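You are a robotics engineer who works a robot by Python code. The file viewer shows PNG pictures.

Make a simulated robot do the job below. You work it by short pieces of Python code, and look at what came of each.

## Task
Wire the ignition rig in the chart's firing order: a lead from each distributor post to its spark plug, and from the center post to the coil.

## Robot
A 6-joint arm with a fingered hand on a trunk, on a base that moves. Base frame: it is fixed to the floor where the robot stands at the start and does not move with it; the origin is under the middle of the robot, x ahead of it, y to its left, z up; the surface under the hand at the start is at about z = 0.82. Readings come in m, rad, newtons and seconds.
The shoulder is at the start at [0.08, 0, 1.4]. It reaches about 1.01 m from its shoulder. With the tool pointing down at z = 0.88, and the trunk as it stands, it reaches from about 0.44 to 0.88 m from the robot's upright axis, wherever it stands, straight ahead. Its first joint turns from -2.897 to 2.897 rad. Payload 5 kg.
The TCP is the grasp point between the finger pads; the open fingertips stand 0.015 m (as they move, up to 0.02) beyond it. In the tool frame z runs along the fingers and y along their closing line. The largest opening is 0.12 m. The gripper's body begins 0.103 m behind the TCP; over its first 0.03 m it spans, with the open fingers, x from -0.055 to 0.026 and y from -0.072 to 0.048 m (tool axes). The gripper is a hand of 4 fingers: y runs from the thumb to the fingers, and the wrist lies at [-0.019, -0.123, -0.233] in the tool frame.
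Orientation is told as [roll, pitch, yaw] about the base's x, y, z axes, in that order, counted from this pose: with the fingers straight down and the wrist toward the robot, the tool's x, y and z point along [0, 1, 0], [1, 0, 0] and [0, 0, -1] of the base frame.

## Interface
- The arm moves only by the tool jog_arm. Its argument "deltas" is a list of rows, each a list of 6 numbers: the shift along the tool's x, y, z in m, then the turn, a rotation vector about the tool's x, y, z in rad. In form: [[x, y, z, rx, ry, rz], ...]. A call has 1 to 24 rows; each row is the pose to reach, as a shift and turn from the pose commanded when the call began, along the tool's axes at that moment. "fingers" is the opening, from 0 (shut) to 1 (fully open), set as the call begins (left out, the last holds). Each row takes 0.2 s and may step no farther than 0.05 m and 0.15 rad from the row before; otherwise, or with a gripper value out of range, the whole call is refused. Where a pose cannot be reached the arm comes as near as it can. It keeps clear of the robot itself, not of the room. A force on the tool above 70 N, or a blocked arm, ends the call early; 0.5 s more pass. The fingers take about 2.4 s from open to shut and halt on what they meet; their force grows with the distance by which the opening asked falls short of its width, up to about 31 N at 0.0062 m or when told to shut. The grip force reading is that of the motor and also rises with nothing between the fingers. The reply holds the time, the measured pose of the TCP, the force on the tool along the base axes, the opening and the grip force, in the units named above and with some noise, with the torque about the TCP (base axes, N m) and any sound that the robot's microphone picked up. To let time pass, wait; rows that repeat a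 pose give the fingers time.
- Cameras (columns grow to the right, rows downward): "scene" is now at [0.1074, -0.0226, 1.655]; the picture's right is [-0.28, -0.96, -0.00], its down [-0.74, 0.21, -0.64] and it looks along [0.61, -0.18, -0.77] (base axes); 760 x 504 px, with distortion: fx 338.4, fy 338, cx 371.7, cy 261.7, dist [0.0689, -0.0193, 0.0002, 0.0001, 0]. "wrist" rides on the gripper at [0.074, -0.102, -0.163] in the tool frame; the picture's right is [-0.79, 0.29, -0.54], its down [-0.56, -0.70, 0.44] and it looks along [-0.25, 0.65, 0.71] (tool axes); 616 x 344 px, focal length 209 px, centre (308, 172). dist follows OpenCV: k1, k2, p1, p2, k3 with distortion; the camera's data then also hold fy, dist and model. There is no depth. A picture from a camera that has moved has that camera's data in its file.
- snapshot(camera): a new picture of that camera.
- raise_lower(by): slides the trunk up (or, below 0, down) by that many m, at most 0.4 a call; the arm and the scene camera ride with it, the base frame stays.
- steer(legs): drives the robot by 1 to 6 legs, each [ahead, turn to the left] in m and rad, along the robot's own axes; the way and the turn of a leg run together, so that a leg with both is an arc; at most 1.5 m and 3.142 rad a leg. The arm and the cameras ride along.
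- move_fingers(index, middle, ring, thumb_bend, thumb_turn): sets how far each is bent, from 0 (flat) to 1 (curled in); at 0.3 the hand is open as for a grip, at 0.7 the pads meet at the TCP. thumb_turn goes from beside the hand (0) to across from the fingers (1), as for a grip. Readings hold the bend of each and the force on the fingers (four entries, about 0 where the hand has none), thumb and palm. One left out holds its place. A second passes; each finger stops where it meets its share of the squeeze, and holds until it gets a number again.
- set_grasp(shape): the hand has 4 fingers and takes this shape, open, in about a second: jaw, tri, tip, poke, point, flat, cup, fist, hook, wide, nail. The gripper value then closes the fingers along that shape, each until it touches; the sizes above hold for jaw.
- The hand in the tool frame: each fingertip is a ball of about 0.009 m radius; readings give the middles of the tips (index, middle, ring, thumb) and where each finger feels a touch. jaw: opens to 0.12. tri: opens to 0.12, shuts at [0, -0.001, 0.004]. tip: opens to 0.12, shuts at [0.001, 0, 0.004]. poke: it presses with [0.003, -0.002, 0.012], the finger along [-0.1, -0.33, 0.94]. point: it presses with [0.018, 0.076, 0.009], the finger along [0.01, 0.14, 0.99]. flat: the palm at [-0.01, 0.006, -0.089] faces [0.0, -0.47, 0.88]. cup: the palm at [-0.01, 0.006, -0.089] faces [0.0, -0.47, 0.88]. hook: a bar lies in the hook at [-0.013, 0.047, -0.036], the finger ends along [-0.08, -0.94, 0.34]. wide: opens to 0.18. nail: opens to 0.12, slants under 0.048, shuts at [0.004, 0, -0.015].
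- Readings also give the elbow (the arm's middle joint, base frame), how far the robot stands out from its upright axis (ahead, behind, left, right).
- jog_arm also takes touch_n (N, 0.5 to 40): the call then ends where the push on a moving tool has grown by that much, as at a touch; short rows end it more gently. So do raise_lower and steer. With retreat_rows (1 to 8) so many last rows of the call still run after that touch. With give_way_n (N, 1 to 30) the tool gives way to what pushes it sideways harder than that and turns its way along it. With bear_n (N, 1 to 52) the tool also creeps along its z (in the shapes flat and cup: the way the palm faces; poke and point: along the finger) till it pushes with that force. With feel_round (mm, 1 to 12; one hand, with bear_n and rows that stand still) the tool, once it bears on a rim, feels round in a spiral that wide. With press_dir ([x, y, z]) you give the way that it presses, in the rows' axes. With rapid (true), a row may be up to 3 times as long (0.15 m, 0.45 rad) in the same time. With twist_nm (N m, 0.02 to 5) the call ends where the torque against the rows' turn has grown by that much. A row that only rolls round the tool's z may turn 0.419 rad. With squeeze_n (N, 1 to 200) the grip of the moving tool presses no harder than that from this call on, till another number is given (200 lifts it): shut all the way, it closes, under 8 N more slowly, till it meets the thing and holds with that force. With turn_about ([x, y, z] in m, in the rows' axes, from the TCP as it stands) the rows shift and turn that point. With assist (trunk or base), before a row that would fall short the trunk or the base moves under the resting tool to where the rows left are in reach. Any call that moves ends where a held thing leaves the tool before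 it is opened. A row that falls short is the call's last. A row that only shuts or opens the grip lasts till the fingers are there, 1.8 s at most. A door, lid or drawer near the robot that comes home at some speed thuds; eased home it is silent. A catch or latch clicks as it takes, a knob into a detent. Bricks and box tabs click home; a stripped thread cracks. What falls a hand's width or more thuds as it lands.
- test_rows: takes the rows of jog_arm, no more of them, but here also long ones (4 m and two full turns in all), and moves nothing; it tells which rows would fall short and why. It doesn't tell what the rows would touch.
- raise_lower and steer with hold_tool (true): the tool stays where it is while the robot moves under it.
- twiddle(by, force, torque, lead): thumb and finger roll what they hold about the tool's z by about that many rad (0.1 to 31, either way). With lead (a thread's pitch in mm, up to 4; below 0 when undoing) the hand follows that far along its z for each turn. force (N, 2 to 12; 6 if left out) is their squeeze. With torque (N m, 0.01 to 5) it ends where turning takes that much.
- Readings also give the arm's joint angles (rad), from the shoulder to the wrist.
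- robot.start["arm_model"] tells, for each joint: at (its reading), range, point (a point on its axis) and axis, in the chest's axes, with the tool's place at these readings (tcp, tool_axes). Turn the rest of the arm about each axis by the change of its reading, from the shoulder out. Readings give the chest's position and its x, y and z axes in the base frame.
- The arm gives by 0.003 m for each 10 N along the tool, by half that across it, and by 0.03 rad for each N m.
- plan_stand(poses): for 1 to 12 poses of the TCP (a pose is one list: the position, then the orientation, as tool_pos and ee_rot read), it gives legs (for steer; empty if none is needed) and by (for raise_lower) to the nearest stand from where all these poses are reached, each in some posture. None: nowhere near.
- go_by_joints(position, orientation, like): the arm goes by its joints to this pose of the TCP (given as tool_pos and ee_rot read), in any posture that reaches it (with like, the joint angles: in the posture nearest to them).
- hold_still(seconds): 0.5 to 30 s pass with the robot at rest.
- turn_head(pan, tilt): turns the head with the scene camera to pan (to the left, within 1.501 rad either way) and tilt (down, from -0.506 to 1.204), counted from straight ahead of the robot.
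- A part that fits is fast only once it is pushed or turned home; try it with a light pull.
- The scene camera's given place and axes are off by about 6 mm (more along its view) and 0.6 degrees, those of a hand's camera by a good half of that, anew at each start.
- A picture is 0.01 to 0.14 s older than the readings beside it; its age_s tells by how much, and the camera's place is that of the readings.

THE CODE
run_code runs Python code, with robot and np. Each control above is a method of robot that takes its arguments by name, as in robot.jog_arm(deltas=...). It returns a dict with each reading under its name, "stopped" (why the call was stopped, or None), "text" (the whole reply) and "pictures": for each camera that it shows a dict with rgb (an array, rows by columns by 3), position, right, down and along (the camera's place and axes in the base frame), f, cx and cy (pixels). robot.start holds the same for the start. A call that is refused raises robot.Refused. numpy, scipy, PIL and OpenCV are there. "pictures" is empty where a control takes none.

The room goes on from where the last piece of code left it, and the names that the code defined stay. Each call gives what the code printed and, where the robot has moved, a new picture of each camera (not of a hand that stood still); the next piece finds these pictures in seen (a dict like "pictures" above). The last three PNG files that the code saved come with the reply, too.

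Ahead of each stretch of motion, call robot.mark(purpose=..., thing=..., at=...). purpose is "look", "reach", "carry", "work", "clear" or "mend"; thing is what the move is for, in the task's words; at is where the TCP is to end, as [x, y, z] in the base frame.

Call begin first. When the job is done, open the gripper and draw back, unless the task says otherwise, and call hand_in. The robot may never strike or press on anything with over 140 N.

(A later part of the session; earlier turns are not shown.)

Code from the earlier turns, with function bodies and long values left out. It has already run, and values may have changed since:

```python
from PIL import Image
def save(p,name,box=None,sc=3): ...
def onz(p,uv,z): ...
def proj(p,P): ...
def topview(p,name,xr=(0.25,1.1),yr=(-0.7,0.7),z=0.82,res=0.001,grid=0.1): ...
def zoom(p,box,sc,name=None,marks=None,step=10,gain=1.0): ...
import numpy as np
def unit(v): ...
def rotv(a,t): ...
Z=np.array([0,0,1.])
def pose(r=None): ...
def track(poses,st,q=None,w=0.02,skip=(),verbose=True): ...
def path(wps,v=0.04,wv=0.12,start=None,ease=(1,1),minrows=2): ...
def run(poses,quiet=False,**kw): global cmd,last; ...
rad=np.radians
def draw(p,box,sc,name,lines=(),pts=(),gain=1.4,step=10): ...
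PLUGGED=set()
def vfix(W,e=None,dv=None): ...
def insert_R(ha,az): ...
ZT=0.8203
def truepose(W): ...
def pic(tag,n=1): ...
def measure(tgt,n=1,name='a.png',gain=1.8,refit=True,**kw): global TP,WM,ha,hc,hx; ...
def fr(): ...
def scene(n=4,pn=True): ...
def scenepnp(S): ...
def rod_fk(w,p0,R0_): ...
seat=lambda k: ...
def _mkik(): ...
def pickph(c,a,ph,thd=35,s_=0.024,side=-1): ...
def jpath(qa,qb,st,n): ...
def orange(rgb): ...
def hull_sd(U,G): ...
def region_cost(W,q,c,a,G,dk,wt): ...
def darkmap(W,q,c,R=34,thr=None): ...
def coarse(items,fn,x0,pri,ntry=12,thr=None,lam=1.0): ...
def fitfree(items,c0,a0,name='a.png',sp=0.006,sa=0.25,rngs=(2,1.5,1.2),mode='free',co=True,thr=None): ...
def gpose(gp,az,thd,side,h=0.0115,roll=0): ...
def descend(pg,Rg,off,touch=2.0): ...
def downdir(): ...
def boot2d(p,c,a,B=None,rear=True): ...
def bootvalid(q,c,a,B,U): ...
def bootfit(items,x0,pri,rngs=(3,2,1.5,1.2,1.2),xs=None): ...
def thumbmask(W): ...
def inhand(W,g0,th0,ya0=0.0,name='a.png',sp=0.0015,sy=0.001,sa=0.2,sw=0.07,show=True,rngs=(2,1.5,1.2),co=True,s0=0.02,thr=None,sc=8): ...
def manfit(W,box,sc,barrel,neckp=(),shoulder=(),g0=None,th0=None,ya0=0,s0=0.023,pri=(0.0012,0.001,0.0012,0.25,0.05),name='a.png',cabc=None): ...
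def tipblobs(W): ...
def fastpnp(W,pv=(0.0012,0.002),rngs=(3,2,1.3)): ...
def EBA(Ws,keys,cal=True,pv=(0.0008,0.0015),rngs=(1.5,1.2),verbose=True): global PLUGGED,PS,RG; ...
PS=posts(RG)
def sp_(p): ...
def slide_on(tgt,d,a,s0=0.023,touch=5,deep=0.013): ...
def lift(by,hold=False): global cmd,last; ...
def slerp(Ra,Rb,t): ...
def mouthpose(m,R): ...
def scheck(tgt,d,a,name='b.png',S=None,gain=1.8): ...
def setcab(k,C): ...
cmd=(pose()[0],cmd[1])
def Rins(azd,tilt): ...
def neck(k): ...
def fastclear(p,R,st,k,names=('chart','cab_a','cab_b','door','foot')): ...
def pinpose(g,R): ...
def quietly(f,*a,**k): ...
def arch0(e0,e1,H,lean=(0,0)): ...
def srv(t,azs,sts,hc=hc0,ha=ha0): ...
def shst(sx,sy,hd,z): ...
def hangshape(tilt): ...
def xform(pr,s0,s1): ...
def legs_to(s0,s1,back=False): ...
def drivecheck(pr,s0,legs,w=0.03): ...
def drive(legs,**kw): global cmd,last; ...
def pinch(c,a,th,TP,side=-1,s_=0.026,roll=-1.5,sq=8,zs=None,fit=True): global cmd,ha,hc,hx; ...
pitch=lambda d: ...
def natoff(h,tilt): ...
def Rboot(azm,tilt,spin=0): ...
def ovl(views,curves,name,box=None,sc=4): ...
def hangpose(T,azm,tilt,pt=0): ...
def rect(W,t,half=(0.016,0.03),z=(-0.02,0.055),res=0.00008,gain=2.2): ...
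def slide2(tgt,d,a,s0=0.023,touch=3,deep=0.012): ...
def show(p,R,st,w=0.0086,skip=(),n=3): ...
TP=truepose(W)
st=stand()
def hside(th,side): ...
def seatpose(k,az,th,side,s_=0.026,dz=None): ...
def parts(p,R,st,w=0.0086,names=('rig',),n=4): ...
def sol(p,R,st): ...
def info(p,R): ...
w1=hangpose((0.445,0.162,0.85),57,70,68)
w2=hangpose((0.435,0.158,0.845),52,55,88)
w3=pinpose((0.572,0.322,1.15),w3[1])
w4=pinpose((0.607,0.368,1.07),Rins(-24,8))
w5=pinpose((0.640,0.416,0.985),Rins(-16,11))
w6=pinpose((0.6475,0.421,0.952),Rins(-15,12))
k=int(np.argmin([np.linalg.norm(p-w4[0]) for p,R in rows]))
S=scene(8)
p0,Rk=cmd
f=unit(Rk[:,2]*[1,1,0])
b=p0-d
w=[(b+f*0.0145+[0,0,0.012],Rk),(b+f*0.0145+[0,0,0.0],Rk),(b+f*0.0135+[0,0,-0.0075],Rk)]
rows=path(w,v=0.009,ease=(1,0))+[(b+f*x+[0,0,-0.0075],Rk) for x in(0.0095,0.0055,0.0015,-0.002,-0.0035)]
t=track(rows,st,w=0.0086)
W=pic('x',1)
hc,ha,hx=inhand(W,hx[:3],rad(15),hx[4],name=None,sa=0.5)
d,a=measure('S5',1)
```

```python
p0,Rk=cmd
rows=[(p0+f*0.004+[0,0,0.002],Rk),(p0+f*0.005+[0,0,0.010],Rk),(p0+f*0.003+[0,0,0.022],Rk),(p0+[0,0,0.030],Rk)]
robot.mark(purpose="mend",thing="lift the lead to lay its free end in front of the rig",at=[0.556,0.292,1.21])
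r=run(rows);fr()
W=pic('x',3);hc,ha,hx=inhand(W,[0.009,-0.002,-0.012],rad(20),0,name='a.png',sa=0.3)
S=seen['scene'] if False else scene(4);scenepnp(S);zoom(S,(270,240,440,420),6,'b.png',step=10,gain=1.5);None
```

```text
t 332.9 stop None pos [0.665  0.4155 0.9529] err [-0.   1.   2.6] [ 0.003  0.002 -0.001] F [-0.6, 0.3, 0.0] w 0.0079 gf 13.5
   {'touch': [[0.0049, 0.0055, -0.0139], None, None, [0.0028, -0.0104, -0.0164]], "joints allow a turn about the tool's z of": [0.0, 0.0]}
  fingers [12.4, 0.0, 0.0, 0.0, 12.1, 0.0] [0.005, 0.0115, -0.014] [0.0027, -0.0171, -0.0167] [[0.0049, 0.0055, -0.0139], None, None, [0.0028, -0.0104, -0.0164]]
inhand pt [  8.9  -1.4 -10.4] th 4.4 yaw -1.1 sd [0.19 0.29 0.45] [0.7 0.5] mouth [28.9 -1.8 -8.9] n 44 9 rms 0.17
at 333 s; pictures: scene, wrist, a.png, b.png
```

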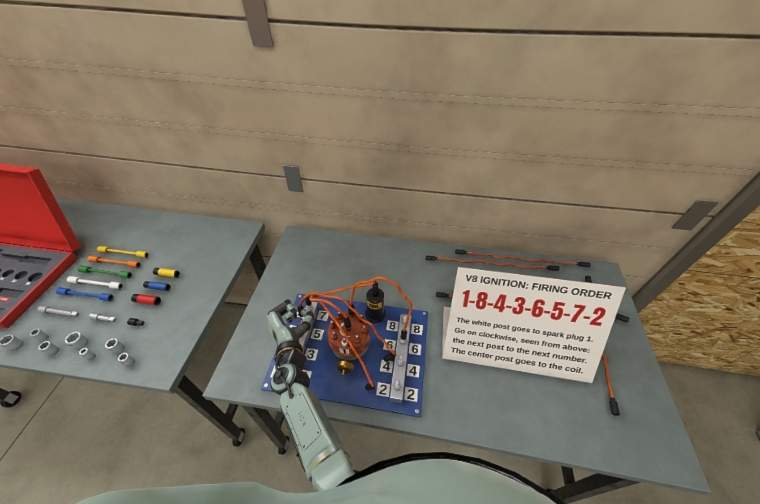

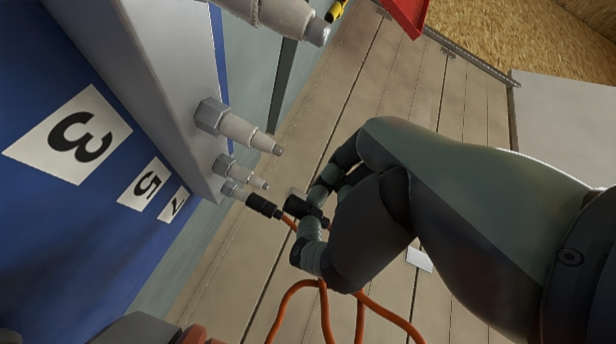

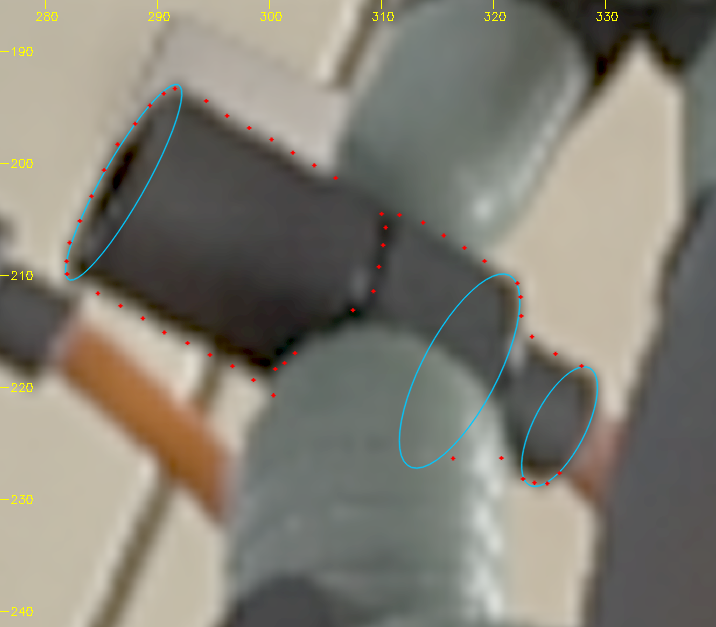

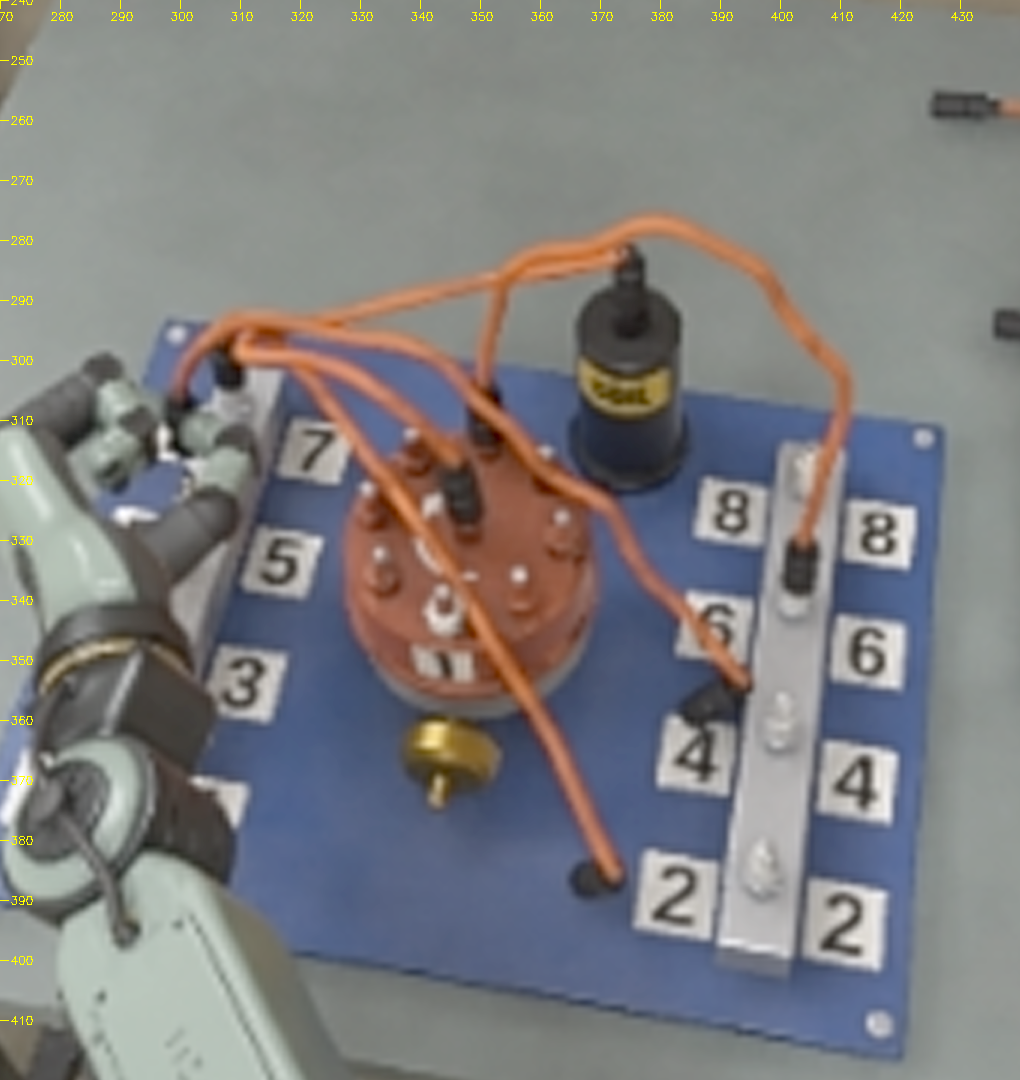

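```python
u1=pinpose((0.637,0.415,1.03),Rboot(62,14,92));u2=pinpose((0.60,0.365,1.15),Rboot(55,40,88));u3=hangpose((0.435,0.155,0.865),51,55,85)
for u in(u1,u2,u3): print(np.round(u[0],3),info(*u))
rows=path([u1,u2,u3],v=0.022,wv=0.10)
t=track(rows,st,w=0.0086)
if t['margin']>0.08:
    r=run(rows,squeeze_n=17);fr()
    S=scene(4);scenepnp(S);q=vfix(S)
    zoom(S,(270,240,440,430),5.5,'b.png',step=10,gain=1.5,marks=proj(q,np.array([[0.435,0.16,0.82],[0.435,0.16,0.85]])))
    W=pic('x',2);hc,ha,hx=inhand(W,hx[:3],hx[3],hx[4],name='a.png',sa=0.3);print(info(*pose()))
```

```text
[0.652 0.409 1.033] boot azm 67 tilt 14 | fingers az -25 down 5
[0.613 0.355 1.153] boot azm 57 tilt 40 | fingers az -33 down 5
[0.562 0.287 1.225] boot azm 52 tilt 55 | fingers az -37 down 7
rows 18 joint margin 0.21 (17, 1) max dq 0.10 end q [-1.38 -0.06  0.    1.79 -1.95 -1.19  0.91] 
 clear [(0.0329, 'rig', 'cam', 2), (0.0388, 'cab_e', 'thumb', 3), (0.0653, 'board', 'cam', 0), (0.072, 'table', 'cam', 0), (0.0865, 'cab_a', 'thumb', 10), (0.1137, 'cab_b', 'thumb', 3)]
t 336.8 stop None pos [0.5598 0.2857 1.2262] err [-2.3 -1.   1.7] [ 0.001 -0.004  0.002] F [0.8, -0.1, -1.4] w 0.0082 gf 16.9
   {'touch': [[0.005, 0.0064, -0.0135], None, None, [0.0032, -0.0098, -0.0149]], "joints allow a turn about the tool's z of": [1.222, -2.443]}
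  fingers [16.9, 0.0, 0.0, 0.0, 17.1, 0.0] [0.005, 0.0115, -0.014] [0.0042, -0.0172, -0.0171] [[0.005, 0.0064, -0.0135], None, None, [0.0032, -0.0098, -0.0149]]
inhand pt [ 9.7 -2.  -8. ] th 9.3 yaw 3.9 sd [0.23 0.3  0.48] [0.8 0.6] mouth [29.3 -0.6 -4.8] n 38 3 rms 0.09
boot azm 46 tilt 60 | fingers az -37 down 7
at 339 s; pictures: scene, wrist, b.png, a.png
```

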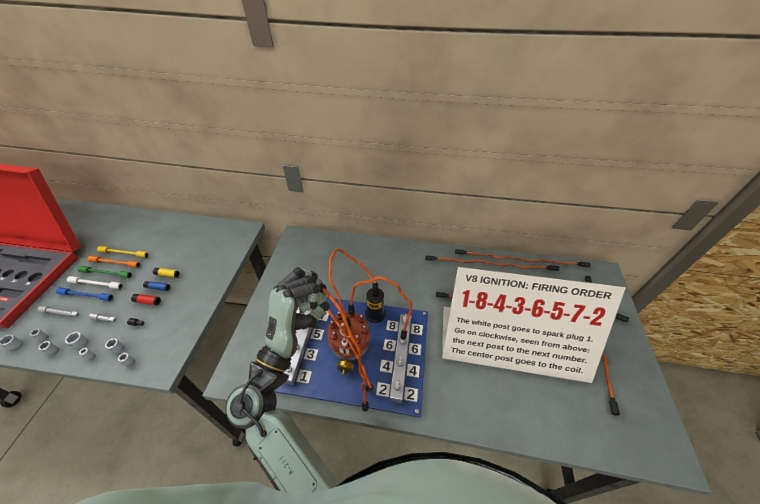

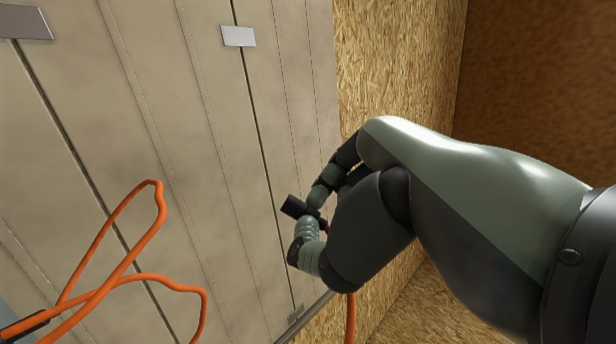

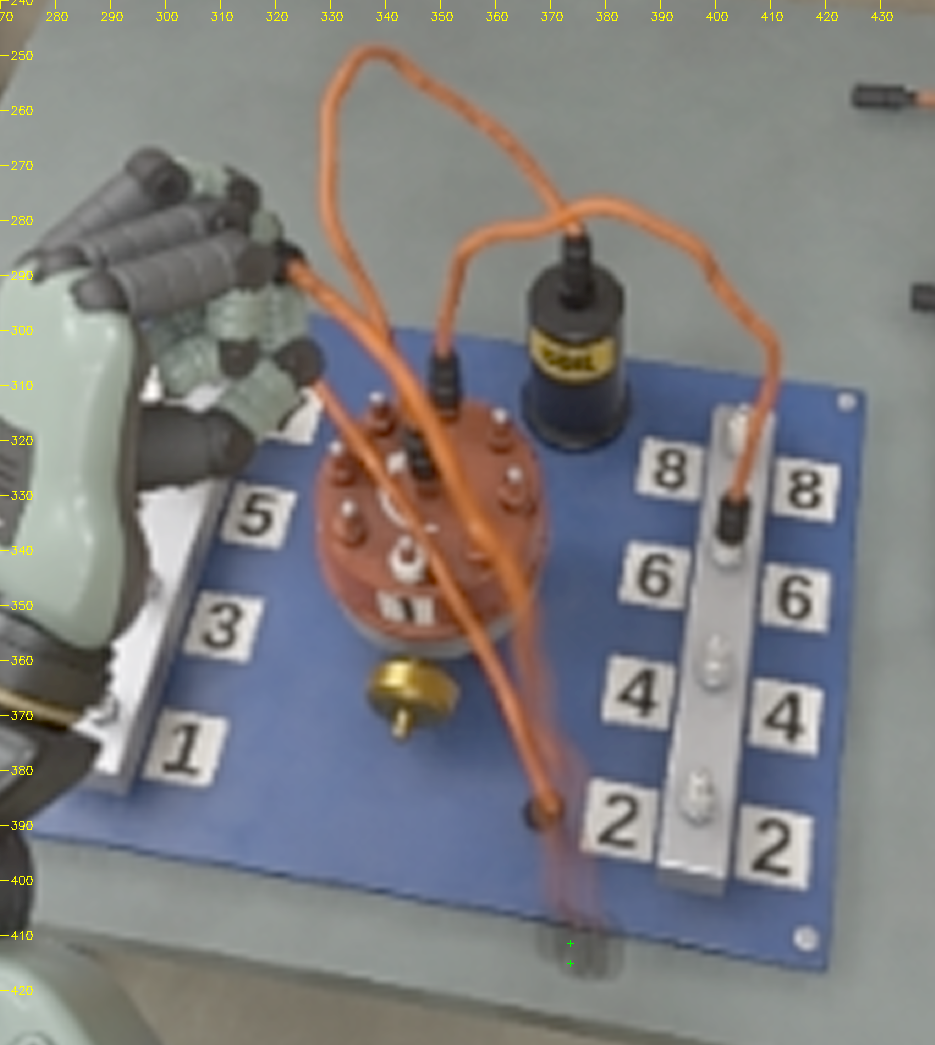

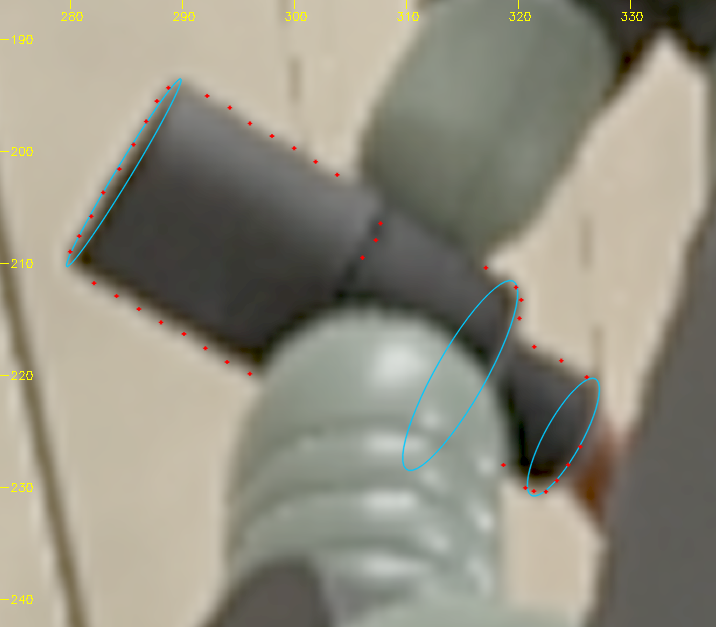

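```python
l1=pinpose((0.553,0.301,1.182),Rboot(50,57,87));l2=pinpose((0.586,0.343,1.125),Rboot(51,48,90));l3=pinpose((0.621,0.391,1.04),Rboot(53,27,96))
Rf=insert_R(ha,rad(-27));l5=mouthpose(PS['S5']+[0,0,0.010],Rf);l4=(l5[0]+[-0.005,-0.006,0.03],slerp(l3[1],Rf,0.7))
rows=path([l1,l2,l3,l4,l5],v=0.024,wv=0.10)
t=track(rows,st,w=0.0086)
if t['margin']>0.05:
    robot.mark(purpose="carry",thing="ignition lead to spark plug 5",at=list(map(float,l5[0])))
    r=run(rows,squeeze_n=13);fr()
    d,a=measure('S5',2)
    Image.fromarray(rect(WM,PS['S5'])).save('c.png')
    S=scene(2);scenepnp(S);q=vfix(S)
    zoom(S,(270,240,440,430),5.5,'b.png',step=10,gain=1.5,marks=proj(q,np.array([[0.435,0.16,0.82]])))
```

```text
rows 17 joint margin 0.22 (2, 1) max dq 0.09 end q [-1.3   0.26  0.    0.93 -1.77 -0.68  0.43] 
 clear [(0.0299, 'rig', 'cam', 14), (0.0406, 'cab_e', 'ttip', 10), (0.0581, 'board', 'cam', 16), (0.0642, 'table', 'cam', 16), (0.0738, 'cab_a', 'thumb', 7), (0.104, 'cab_b', 'thumb', 9)]
t 343.2 stop None pos [0.6562 0.4195 0.9478] err [ 1.1 -0.2  2.4] [ 0.002 -0.005 -0.001] F [0.1, -0.4, 0.4] w 0.0079 gf 12.8
   {'touch': [[0.0026, 0.0047, -0.0095], None, None, [0.001, -0.0108, -0.011]], "joints allow a turn about the tool's z of": [0.349, -1.571]}
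  fingers [13.1, 0.0, 0.0, 0.0, 13.5, 0.0] [0.005, 0.0115, -0.014] [0.003, -0.0169, -0.016] [[0.0026, 0.0047, -0.0095], None, None, [0.001, -0.0108, -0.011]]
inhand pt [ 9.5 -2.4 -7.6] th 13.6 yaw 1.5 sd [0.24 0.34 0.51] [0.7 0.5] mouth [28.9 -1.9 -2.9] n 44 4 rms 0.17
pnp 108 0.17 true-cmd [0.8 1.  4.4] | mouth-tip mm [ 2.  -1.  14.6] axis [ 0.05 -0.07 -1.  ] tilt 5.1
at 346 s; pictures: scene, wrist, a.png, c.png, b.png
```

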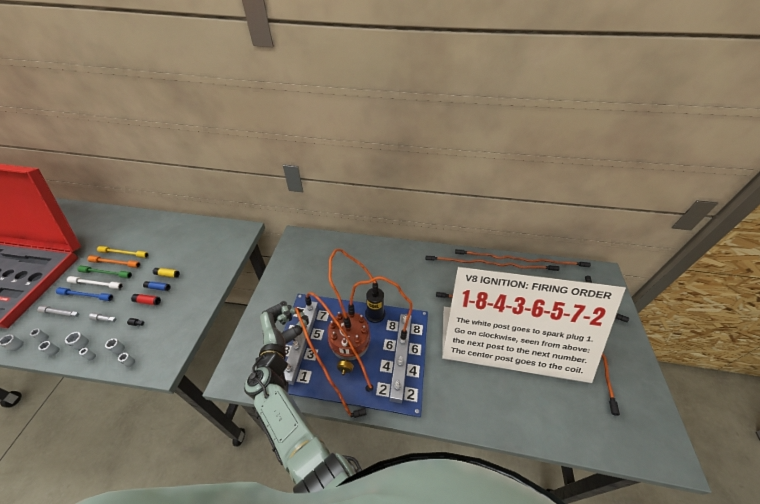

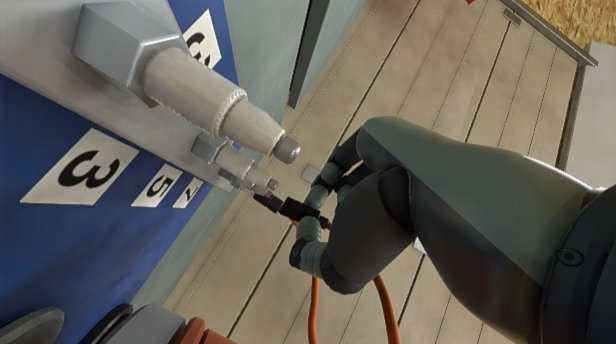

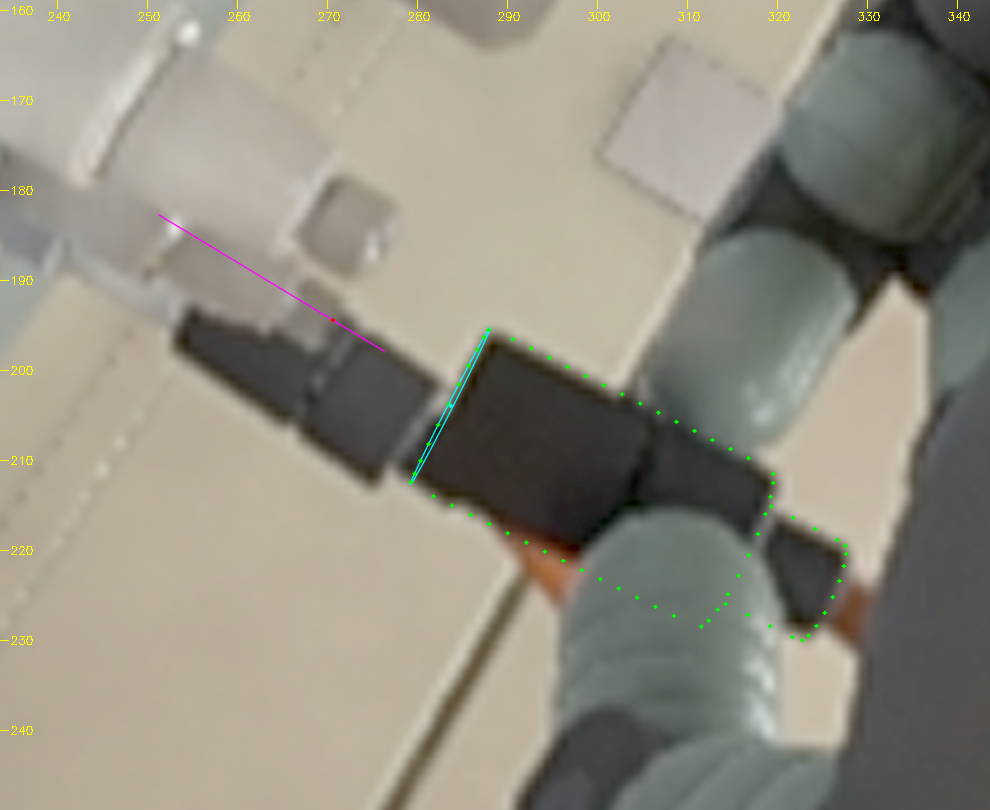

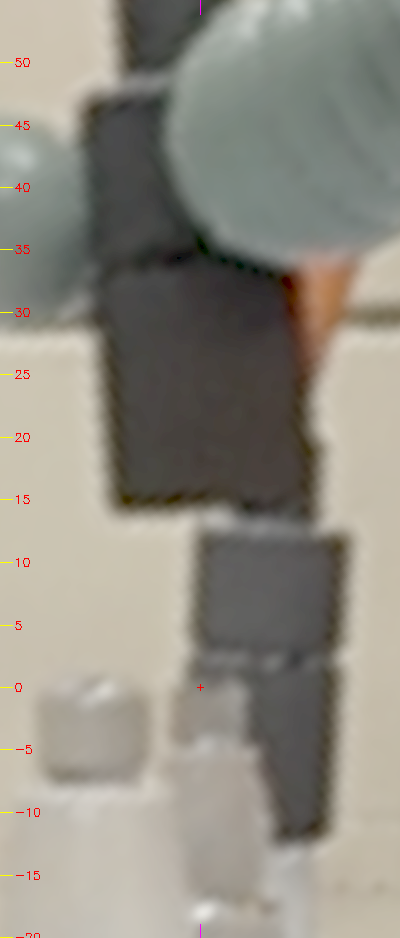

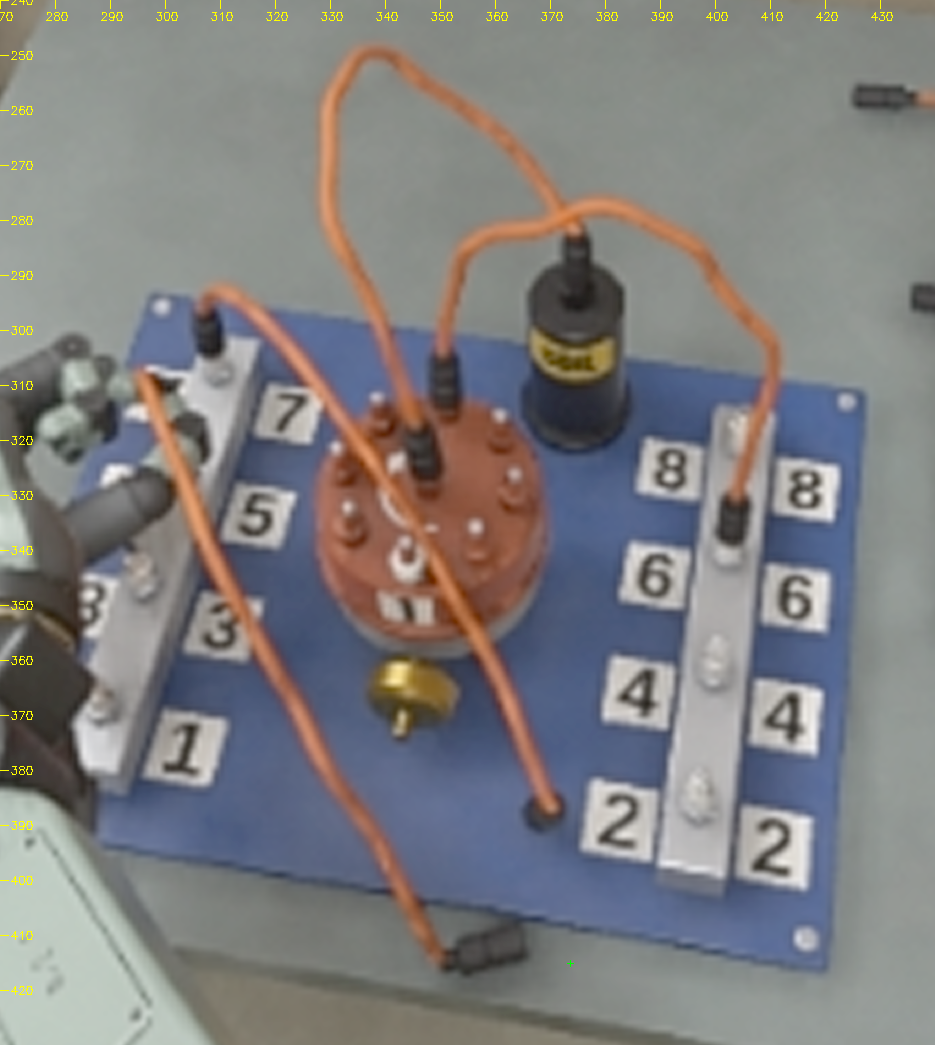

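```python
d=np.array([0.0014,-0.0005,0.0135]);pb=cmd[0]-d
r=slide2('S5',d,unit(np.array([0.03,-0.05,-1])))
print((cmd[0]-pb)*1000)
d2,a2=measure('S5',1,name='a.png')
Image.fromarray(rect(WM,PS['S5'])).save('b.png')
```

```text
t 349.0 stop stopped in row 9: the force on the tool changed by as much as was asked; the commanded pose now lies on the row's line, as far along as the tool got pos [0.6521 0.4183 0.924 ] err [0. 0. 0.] [ 0.003 -0.001  0.   ] F [-0.9, -1.3, -0.7] w 0.008 gf 13.4
   {'touch': [[0.0039, 0.005, -0.0086], None, None, [0.0013, -0.01, -0.0106]], "joints allow a turn about the tool's z of": [0.349, -1.396], 'stopped in row 9': "the force on the tool changed by as much as was asked; the commanded pose now lies on the row's line, as far along as the tool got"}
[-1.6129 -1.8754 -7.913 ]
inhand pt [ 8.1 -3.6 -7.3] th 30.3 yaw 3.5 sd [0.34 0.45 0.76] [1.5 0.8] mouth [25.3 -2.4  2.8] n 29 1 rms 0.48
pnp 88 0.27 true-cmd [0.6 3.1 1.9] | mouth-tip mm [ 4.  -3.3 -6.6] axis [ 0.32 -0.17 -0.93] tilt 20.9
at 349 s; pictures: scene, wrist, a.png, b.png
```

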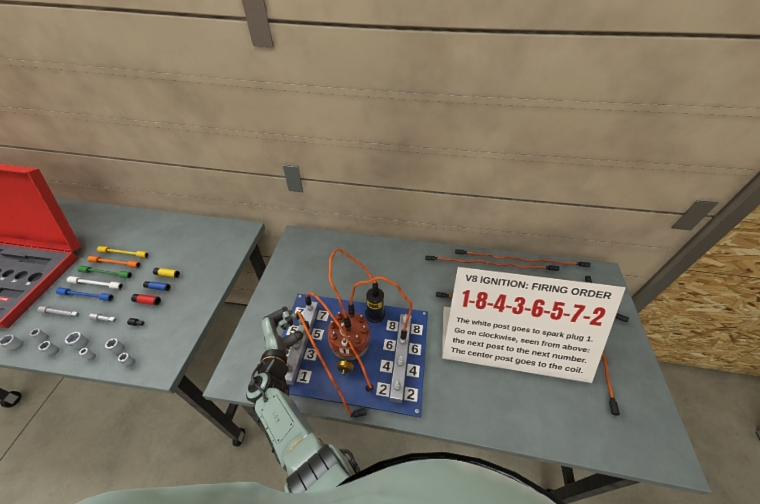

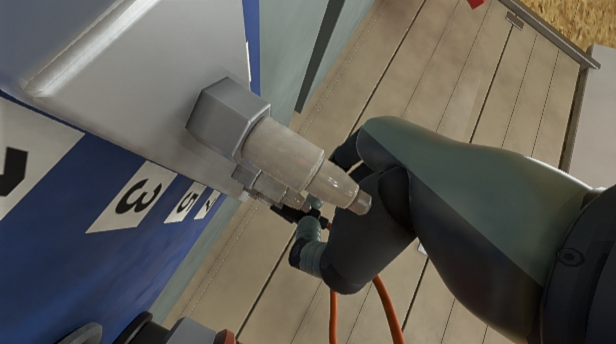

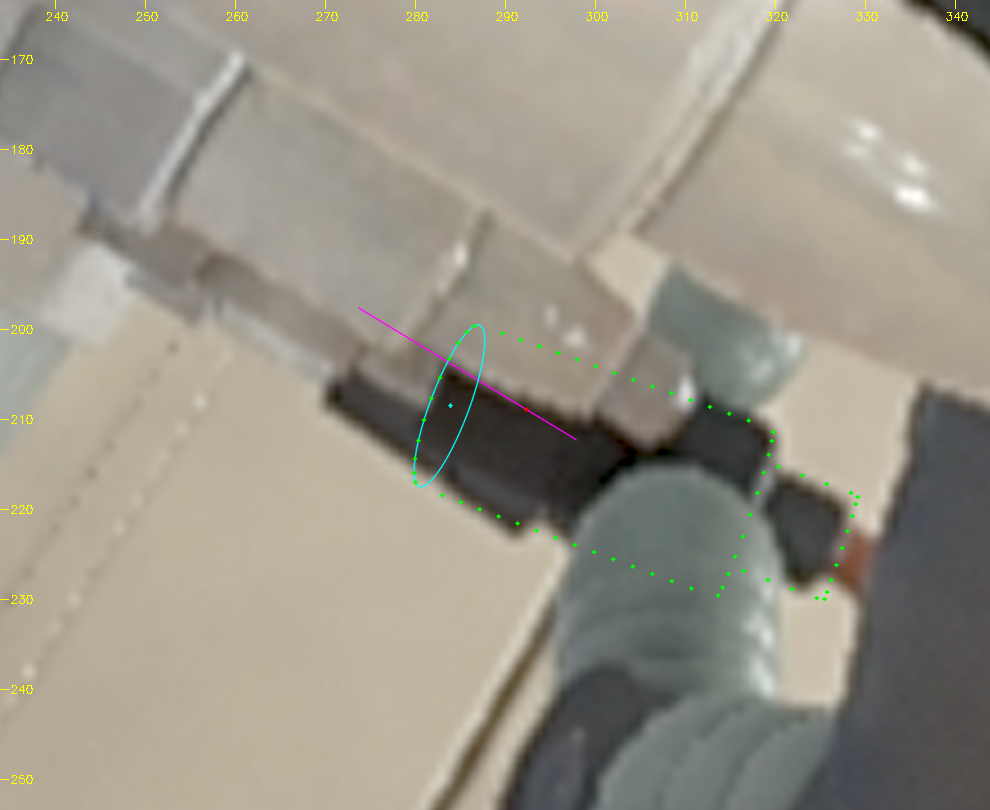

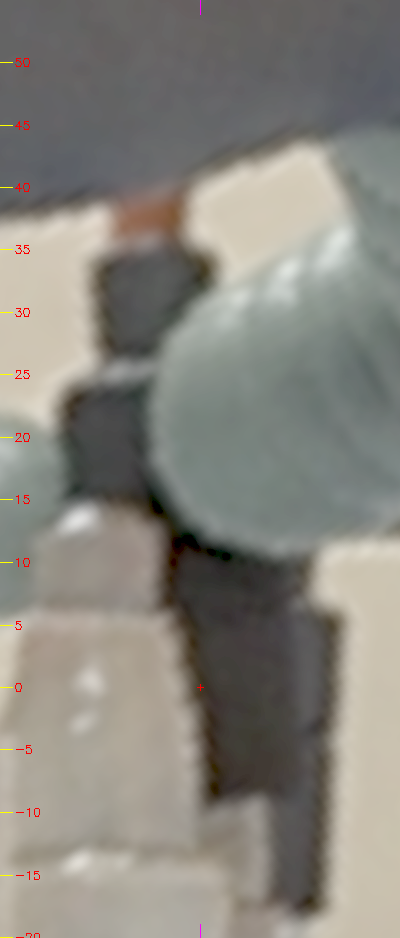

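```python
p0,Rk=cmd;pt_,Rt_=TP;g=pt_+Rt_@np.array([0.003,-0.002,-0.009])
print('pinch rel tip',(g-PS['S5'])*1000,info(*cmd))
for dt in(0,6,12):
    Rn=rotv(Rk[:,1],rad(dt))@Rt_
    for dz in(0,0.009,0.012):
        p=g-Rn@np.array([0.003,-0.002,-0.009])-[0,0,dz];print(dt,dz,'down %.0f'%np.degrees(np.arcsin(-Rn[2,2])),parts(p,Rn,st,0.008,names=('rig','board'),n=5))
S=scene(6);scenepnp(S);q=vfix(S);u=proj(q,PS['S5'])
U,_=boot2d(q,PS['S5']-[0,0,0.009],-Z)
draw(S,(u[0]-22,u[1]-26,u[0]+22,u[1]+14),18,'a.png',pts=[(U,(0,255,0))],gain=1.8);None
```

```text
pinch rel tip [-2.1759  2.1745 17.2424] boot azm -27 tilt 21 | fingers az -27 down 9
0 0 down 9 [('rig:thumb', 11), ('rig:itip', 13), ('rig:ttip', 14), ('rig:index', 17), ('rig:cam', 17)]
0 0.009 down 9 [('rig:thumb', 2), ('rig:itip', 6), ('rig:ttip', 6), ('rig:cam', 11), ('rig:index', 11)]
0 0.012 down 9 [('rig:thumb', -1), ('rig:ttip', 4), ('rig:itip', 4), ('rig:cam', 9), ('rig:index', 10)]
6 0 down 15 [('rig:itip', 14), ('rig:ttip', 15), ('rig:index', 17), ('rig:thumb', 18), ('rig:cam', 32)]
6 0.009 down 15 [('rig:itip', 7), ('rig:ttip', 7), ('rig:thumb', 9), ('rig:index', 12), ('rig:cam', 25)]
6 0.012 down 15 [('rig:ttip', 5), ('rig:itip', 5), ('rig:thumb', 6), ('rig:index', 10), ('rig:cam', 23)]
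12 0 down 21 [('rig:itip', 14), ('rig:ttip', 16), ('rig:index', 18), ('rig:thumb', 20), ('rig:cam', 37)]
12 0.009 down 21 [('rig:itip', 7), ('rig:ttip', 8), ('rig:index', 12), ('rig:thumb', 14), ('rig:curl', 29)]
12 0.012 down 21 [('rig:ttip', 5), ('rig:itip', 5), ('rig:index', 11), ('rig:thumb', 12), ('rig:curl', 27)]
at 349 s; pictures: a.png
```

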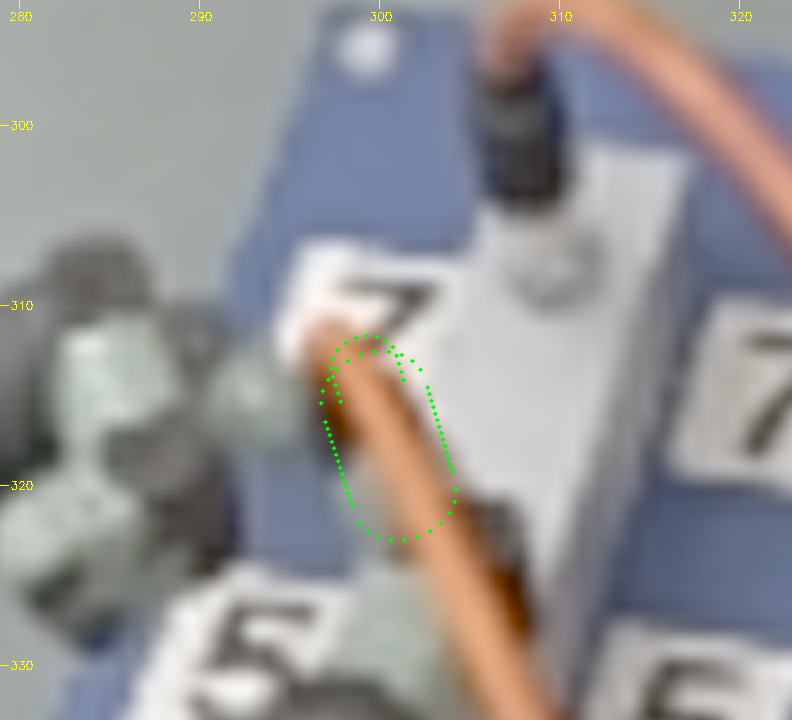

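```python
p0,Rk=cmd;PV=np.array([0.003,-0.002,-0.009]);g0=p0+Rk@PV
sh=np.array([0.0010,-0.0030,0])
def prow(z,fz):
    Rn=rotv(Rk[:,1],rad(6)*fz)@Rk;return (g0+sh*fz-[0,0,z]-Rn@PV,Rn)
rows=[prow(0.002,0.5),prow(0.005,1),prow(0.008,1),prow(0.011,1),prow(0.014,1)]
robot.mark(purpose="work",thing="push the boot home on spark plug 5",at=list(map(float,rows[-1][0])))
r=run(rows,touch_n=17,squeeze_n=19);fr()
print([l for l in r['text'].split('\n') if 'heard' in l])
W=pic('x',1);fastpnp(W);TP=truepose(W);print((TP[0]+TP[1]@PV-PS['S5'])*1000)
Image.fromarray(rect(W,PS['S5'],z=(-0.035,0.04))).save('b.png')
```

```text
t 350.4 stop None pos [0.6558 0.4185 0.9143] err [2.6 3.3 5.3] [ 0.002 -0.004 -0.001] F [-1.1, 0.5, 10.8] w 0.0073 gf 19.3
   {'touch': [[0.0021, 0.0042, -0.0089], None, None, [-0.0006, -0.0095, -0.0113]], "joints allow a turn about the tool's z of": [0.349, 0.0], 'heard': 'snap'}
  fingers [16.4, 0.0, 0.1, 0.0, 17.8, 0.1] [0.005, 0.0115, -0.014] [0.0012, -0.0167, -0.0164] [[0.0021, 0.0042, -0.0089], None, None, [-0.0006, -0.0095, -0.0113]]
['heard: snap']
[1.0455 0.3643 7.7247]
at 350 s; pictures: scene, wrist, b.png
```

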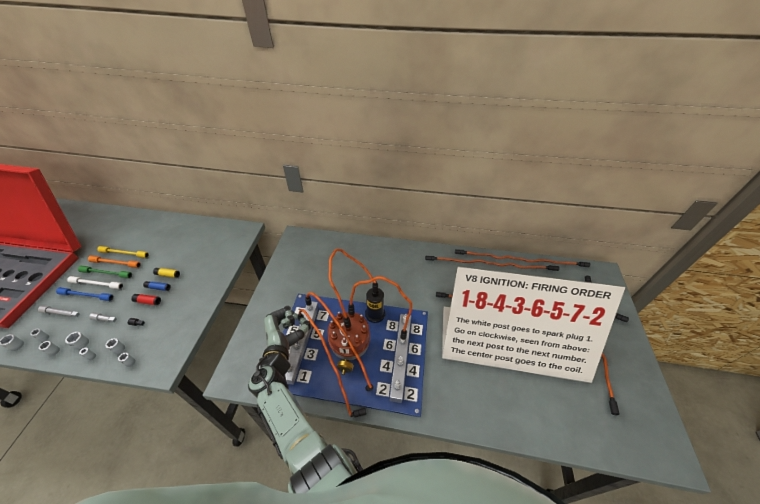

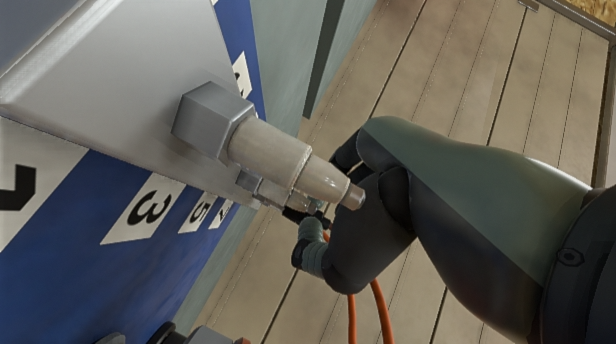

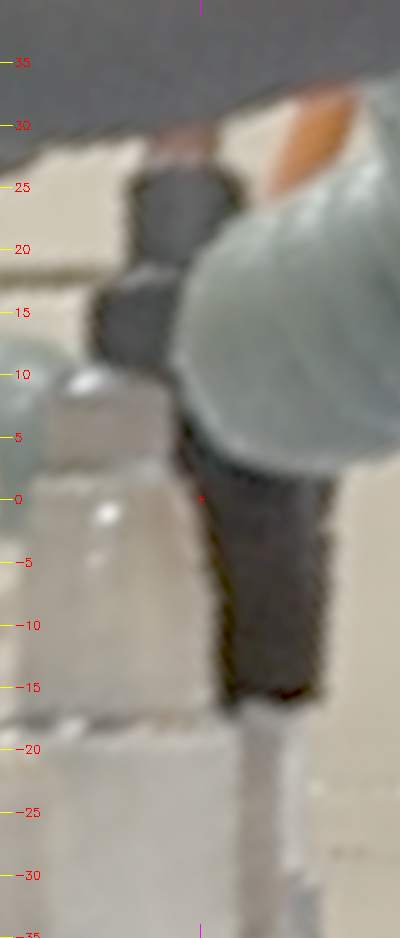

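```python
PLUGGED.add('S5')
p0,Rk=cmd;zt=Rk[:,2]
pu=p0+[0.001,0.002,0.0075]
e1_=pu-zt*0.02+[0,0,0.004];end=pu-zt*0.05+[0,0.004,0.022]
rows=path([(e1_,Rk),(end,Rk)],v=0.02,start=(pu,Rk))
t=track(rows,st,w=0.027)
robot.mark(purpose="clear",thing="lead boot on spark plug 5",at=list(map(float,end)))
r=run([(pu,Rk)]*3,fingers=0.21)
r=run(rows)
W=pic('s5done',3);fastpnp(W)
Image.fromarray(rect(W,PS['S5'],z=(-0.035,0.05))).save('a.png')
S=scene(6);scenepnp(S);q=vfix(S)
zoom(S,(270,240,440,430),5.5,'b.png',step=10,gain=1.5);None
```

```text
rows 5 joint margin 0.48 (4, 1) max dq 0.08 end q [-1.39  0.21  0.    1.11 -1.47 -0.74  0.21] 
 clear [(0.0061, 'rig', 'itip', 0), (0.0508, 'board', 'cam', 0), (0.0575, 'table', 'cam', 0), (0.0648, 'cab_e', 'itip', 0), (0.1347, 'table2', 'palm', 4), (0.1378, 'cab_a', 'thumb', 0)]
t 351.5 stop None pos [0.6562 0.4191 0.9172] err [2.  1.9 0.7] [-0.    -0.    -0.001] F [0.6, 0.1, -0.3] w 0.0224 gf 0.1
   {'mean force': [-1.21, -0.25, -0.67], "joints allow a turn about the tool's z of": [0.349, 0.0]}
t 353.0 stop None pos [0.6134 0.4448 0.9522] err [2.1 1.4 0.6] [-0.001  0.    -0.002] F [-0.8, -0.2, -0.1] w 0.0261 gf 0.1
   {"joints allow a turn about the tool's z of": [0.698, -1.745]}
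at 353 s; pictures: scene, wrist, a.png, b.png
```

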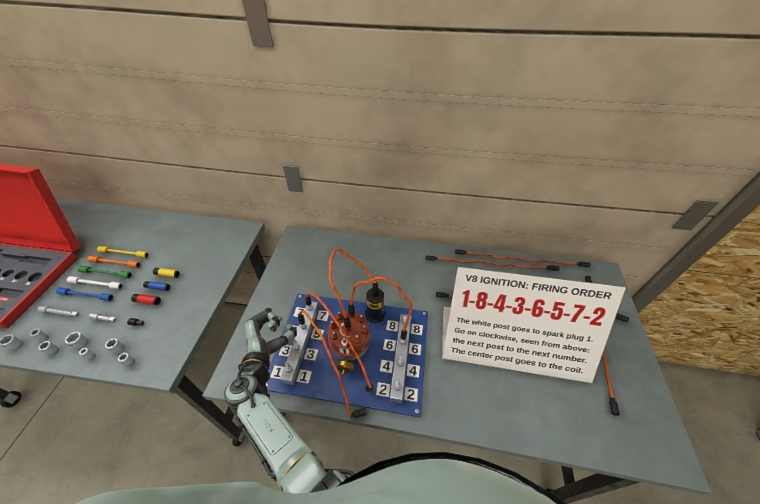

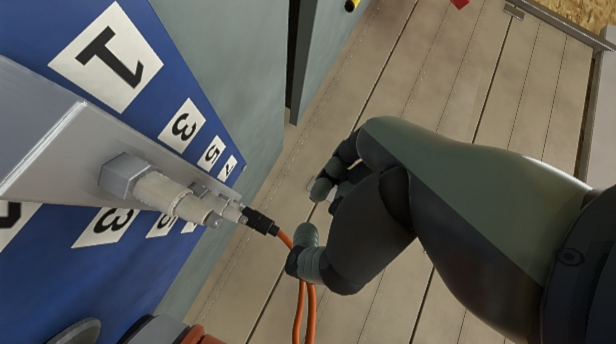

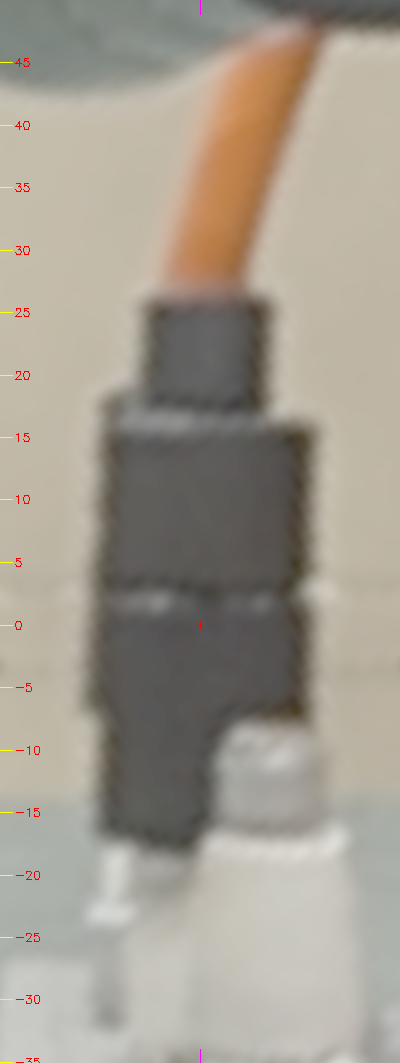

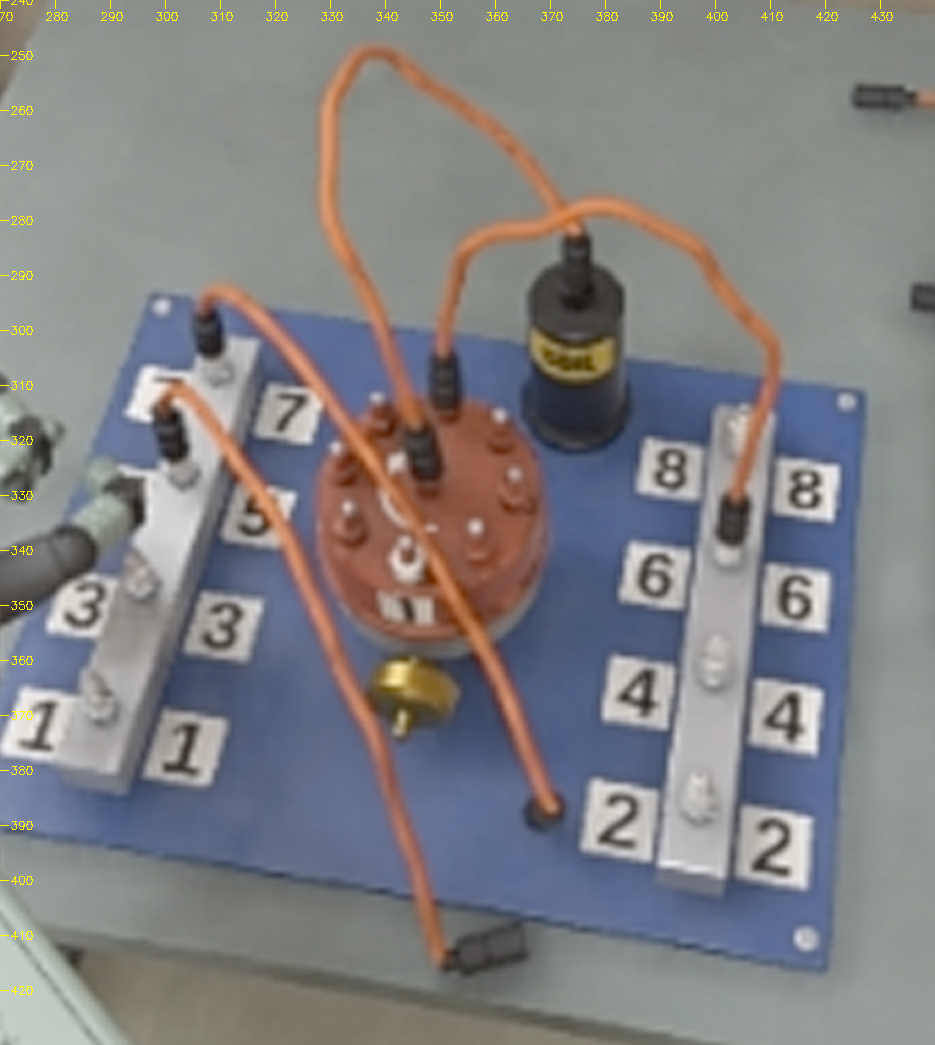

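```python
S=scene(10);scenepnp(S);q=vfix(S)
ZS=ZT
m0=onz(q,np.array([[365.5,410.5],[350.5,415]]),0.829);print(m0)
cA2,aA2=fitfree([S],m0[0],unit(m0[0]-m0[1]),mode='flat',name='a.png')
print('neck',cA2-aA2*0.0423)
topview(S,None,xr=(0.38,0.56),yr=(0.10,0.32),z=0.829,res=0.0002,grid=0.02)
im=topview(S,None,xr=(0.38,0.56),yr=(0.10,0.32),z=0.828,res=0.0002,grid=0.02);Image.fromarray((255*(im/255.)**(1/1.5)).astype(np.uint8)).save('b.png')
print('table edge',onz(q,np.array([[340,417.8],[360,420.3],[400,425]]),ZT))
cG,aG=None,None
ZS=0.828;g0=onz(q,np.array([[368,388.]]),0.832)[0];cG,aG=fitfree([S],g0,unit(np.array([-0.1,0.4,-0.9])),mode='rest',name='c.png',sa=0.5);ZS=ZT
```

```text
[[0.4403 0.1839 0.829 ]
 [0.4221 0.2222 0.829 ]]
boot mouth [0.4393 0.184  0.829 ] axis [ 0.4063 -0.9138  0.    ] az -66.0 el 0.0 sd [0.2 0.2 6. ] [ 0.8 14.3] n [57] rms 0.25
neck [0.4222 0.2226 0.829 ]
table edge [[0.4129 0.2501 0.8203]
 [0.4157 0.1948 0.8203]
 [0.4224 0.0859 0.8203]]
boot mouth [0.5008 0.1878 0.831 ] axis [ 0.261   0.2198 -0.94  ] az 40.1 el -70.0 sd [0.4 0.5 6. ] [1.7 2.1] n [31] rms 0.13
at 353 s; pictures: a.png, b.png, c.png
```

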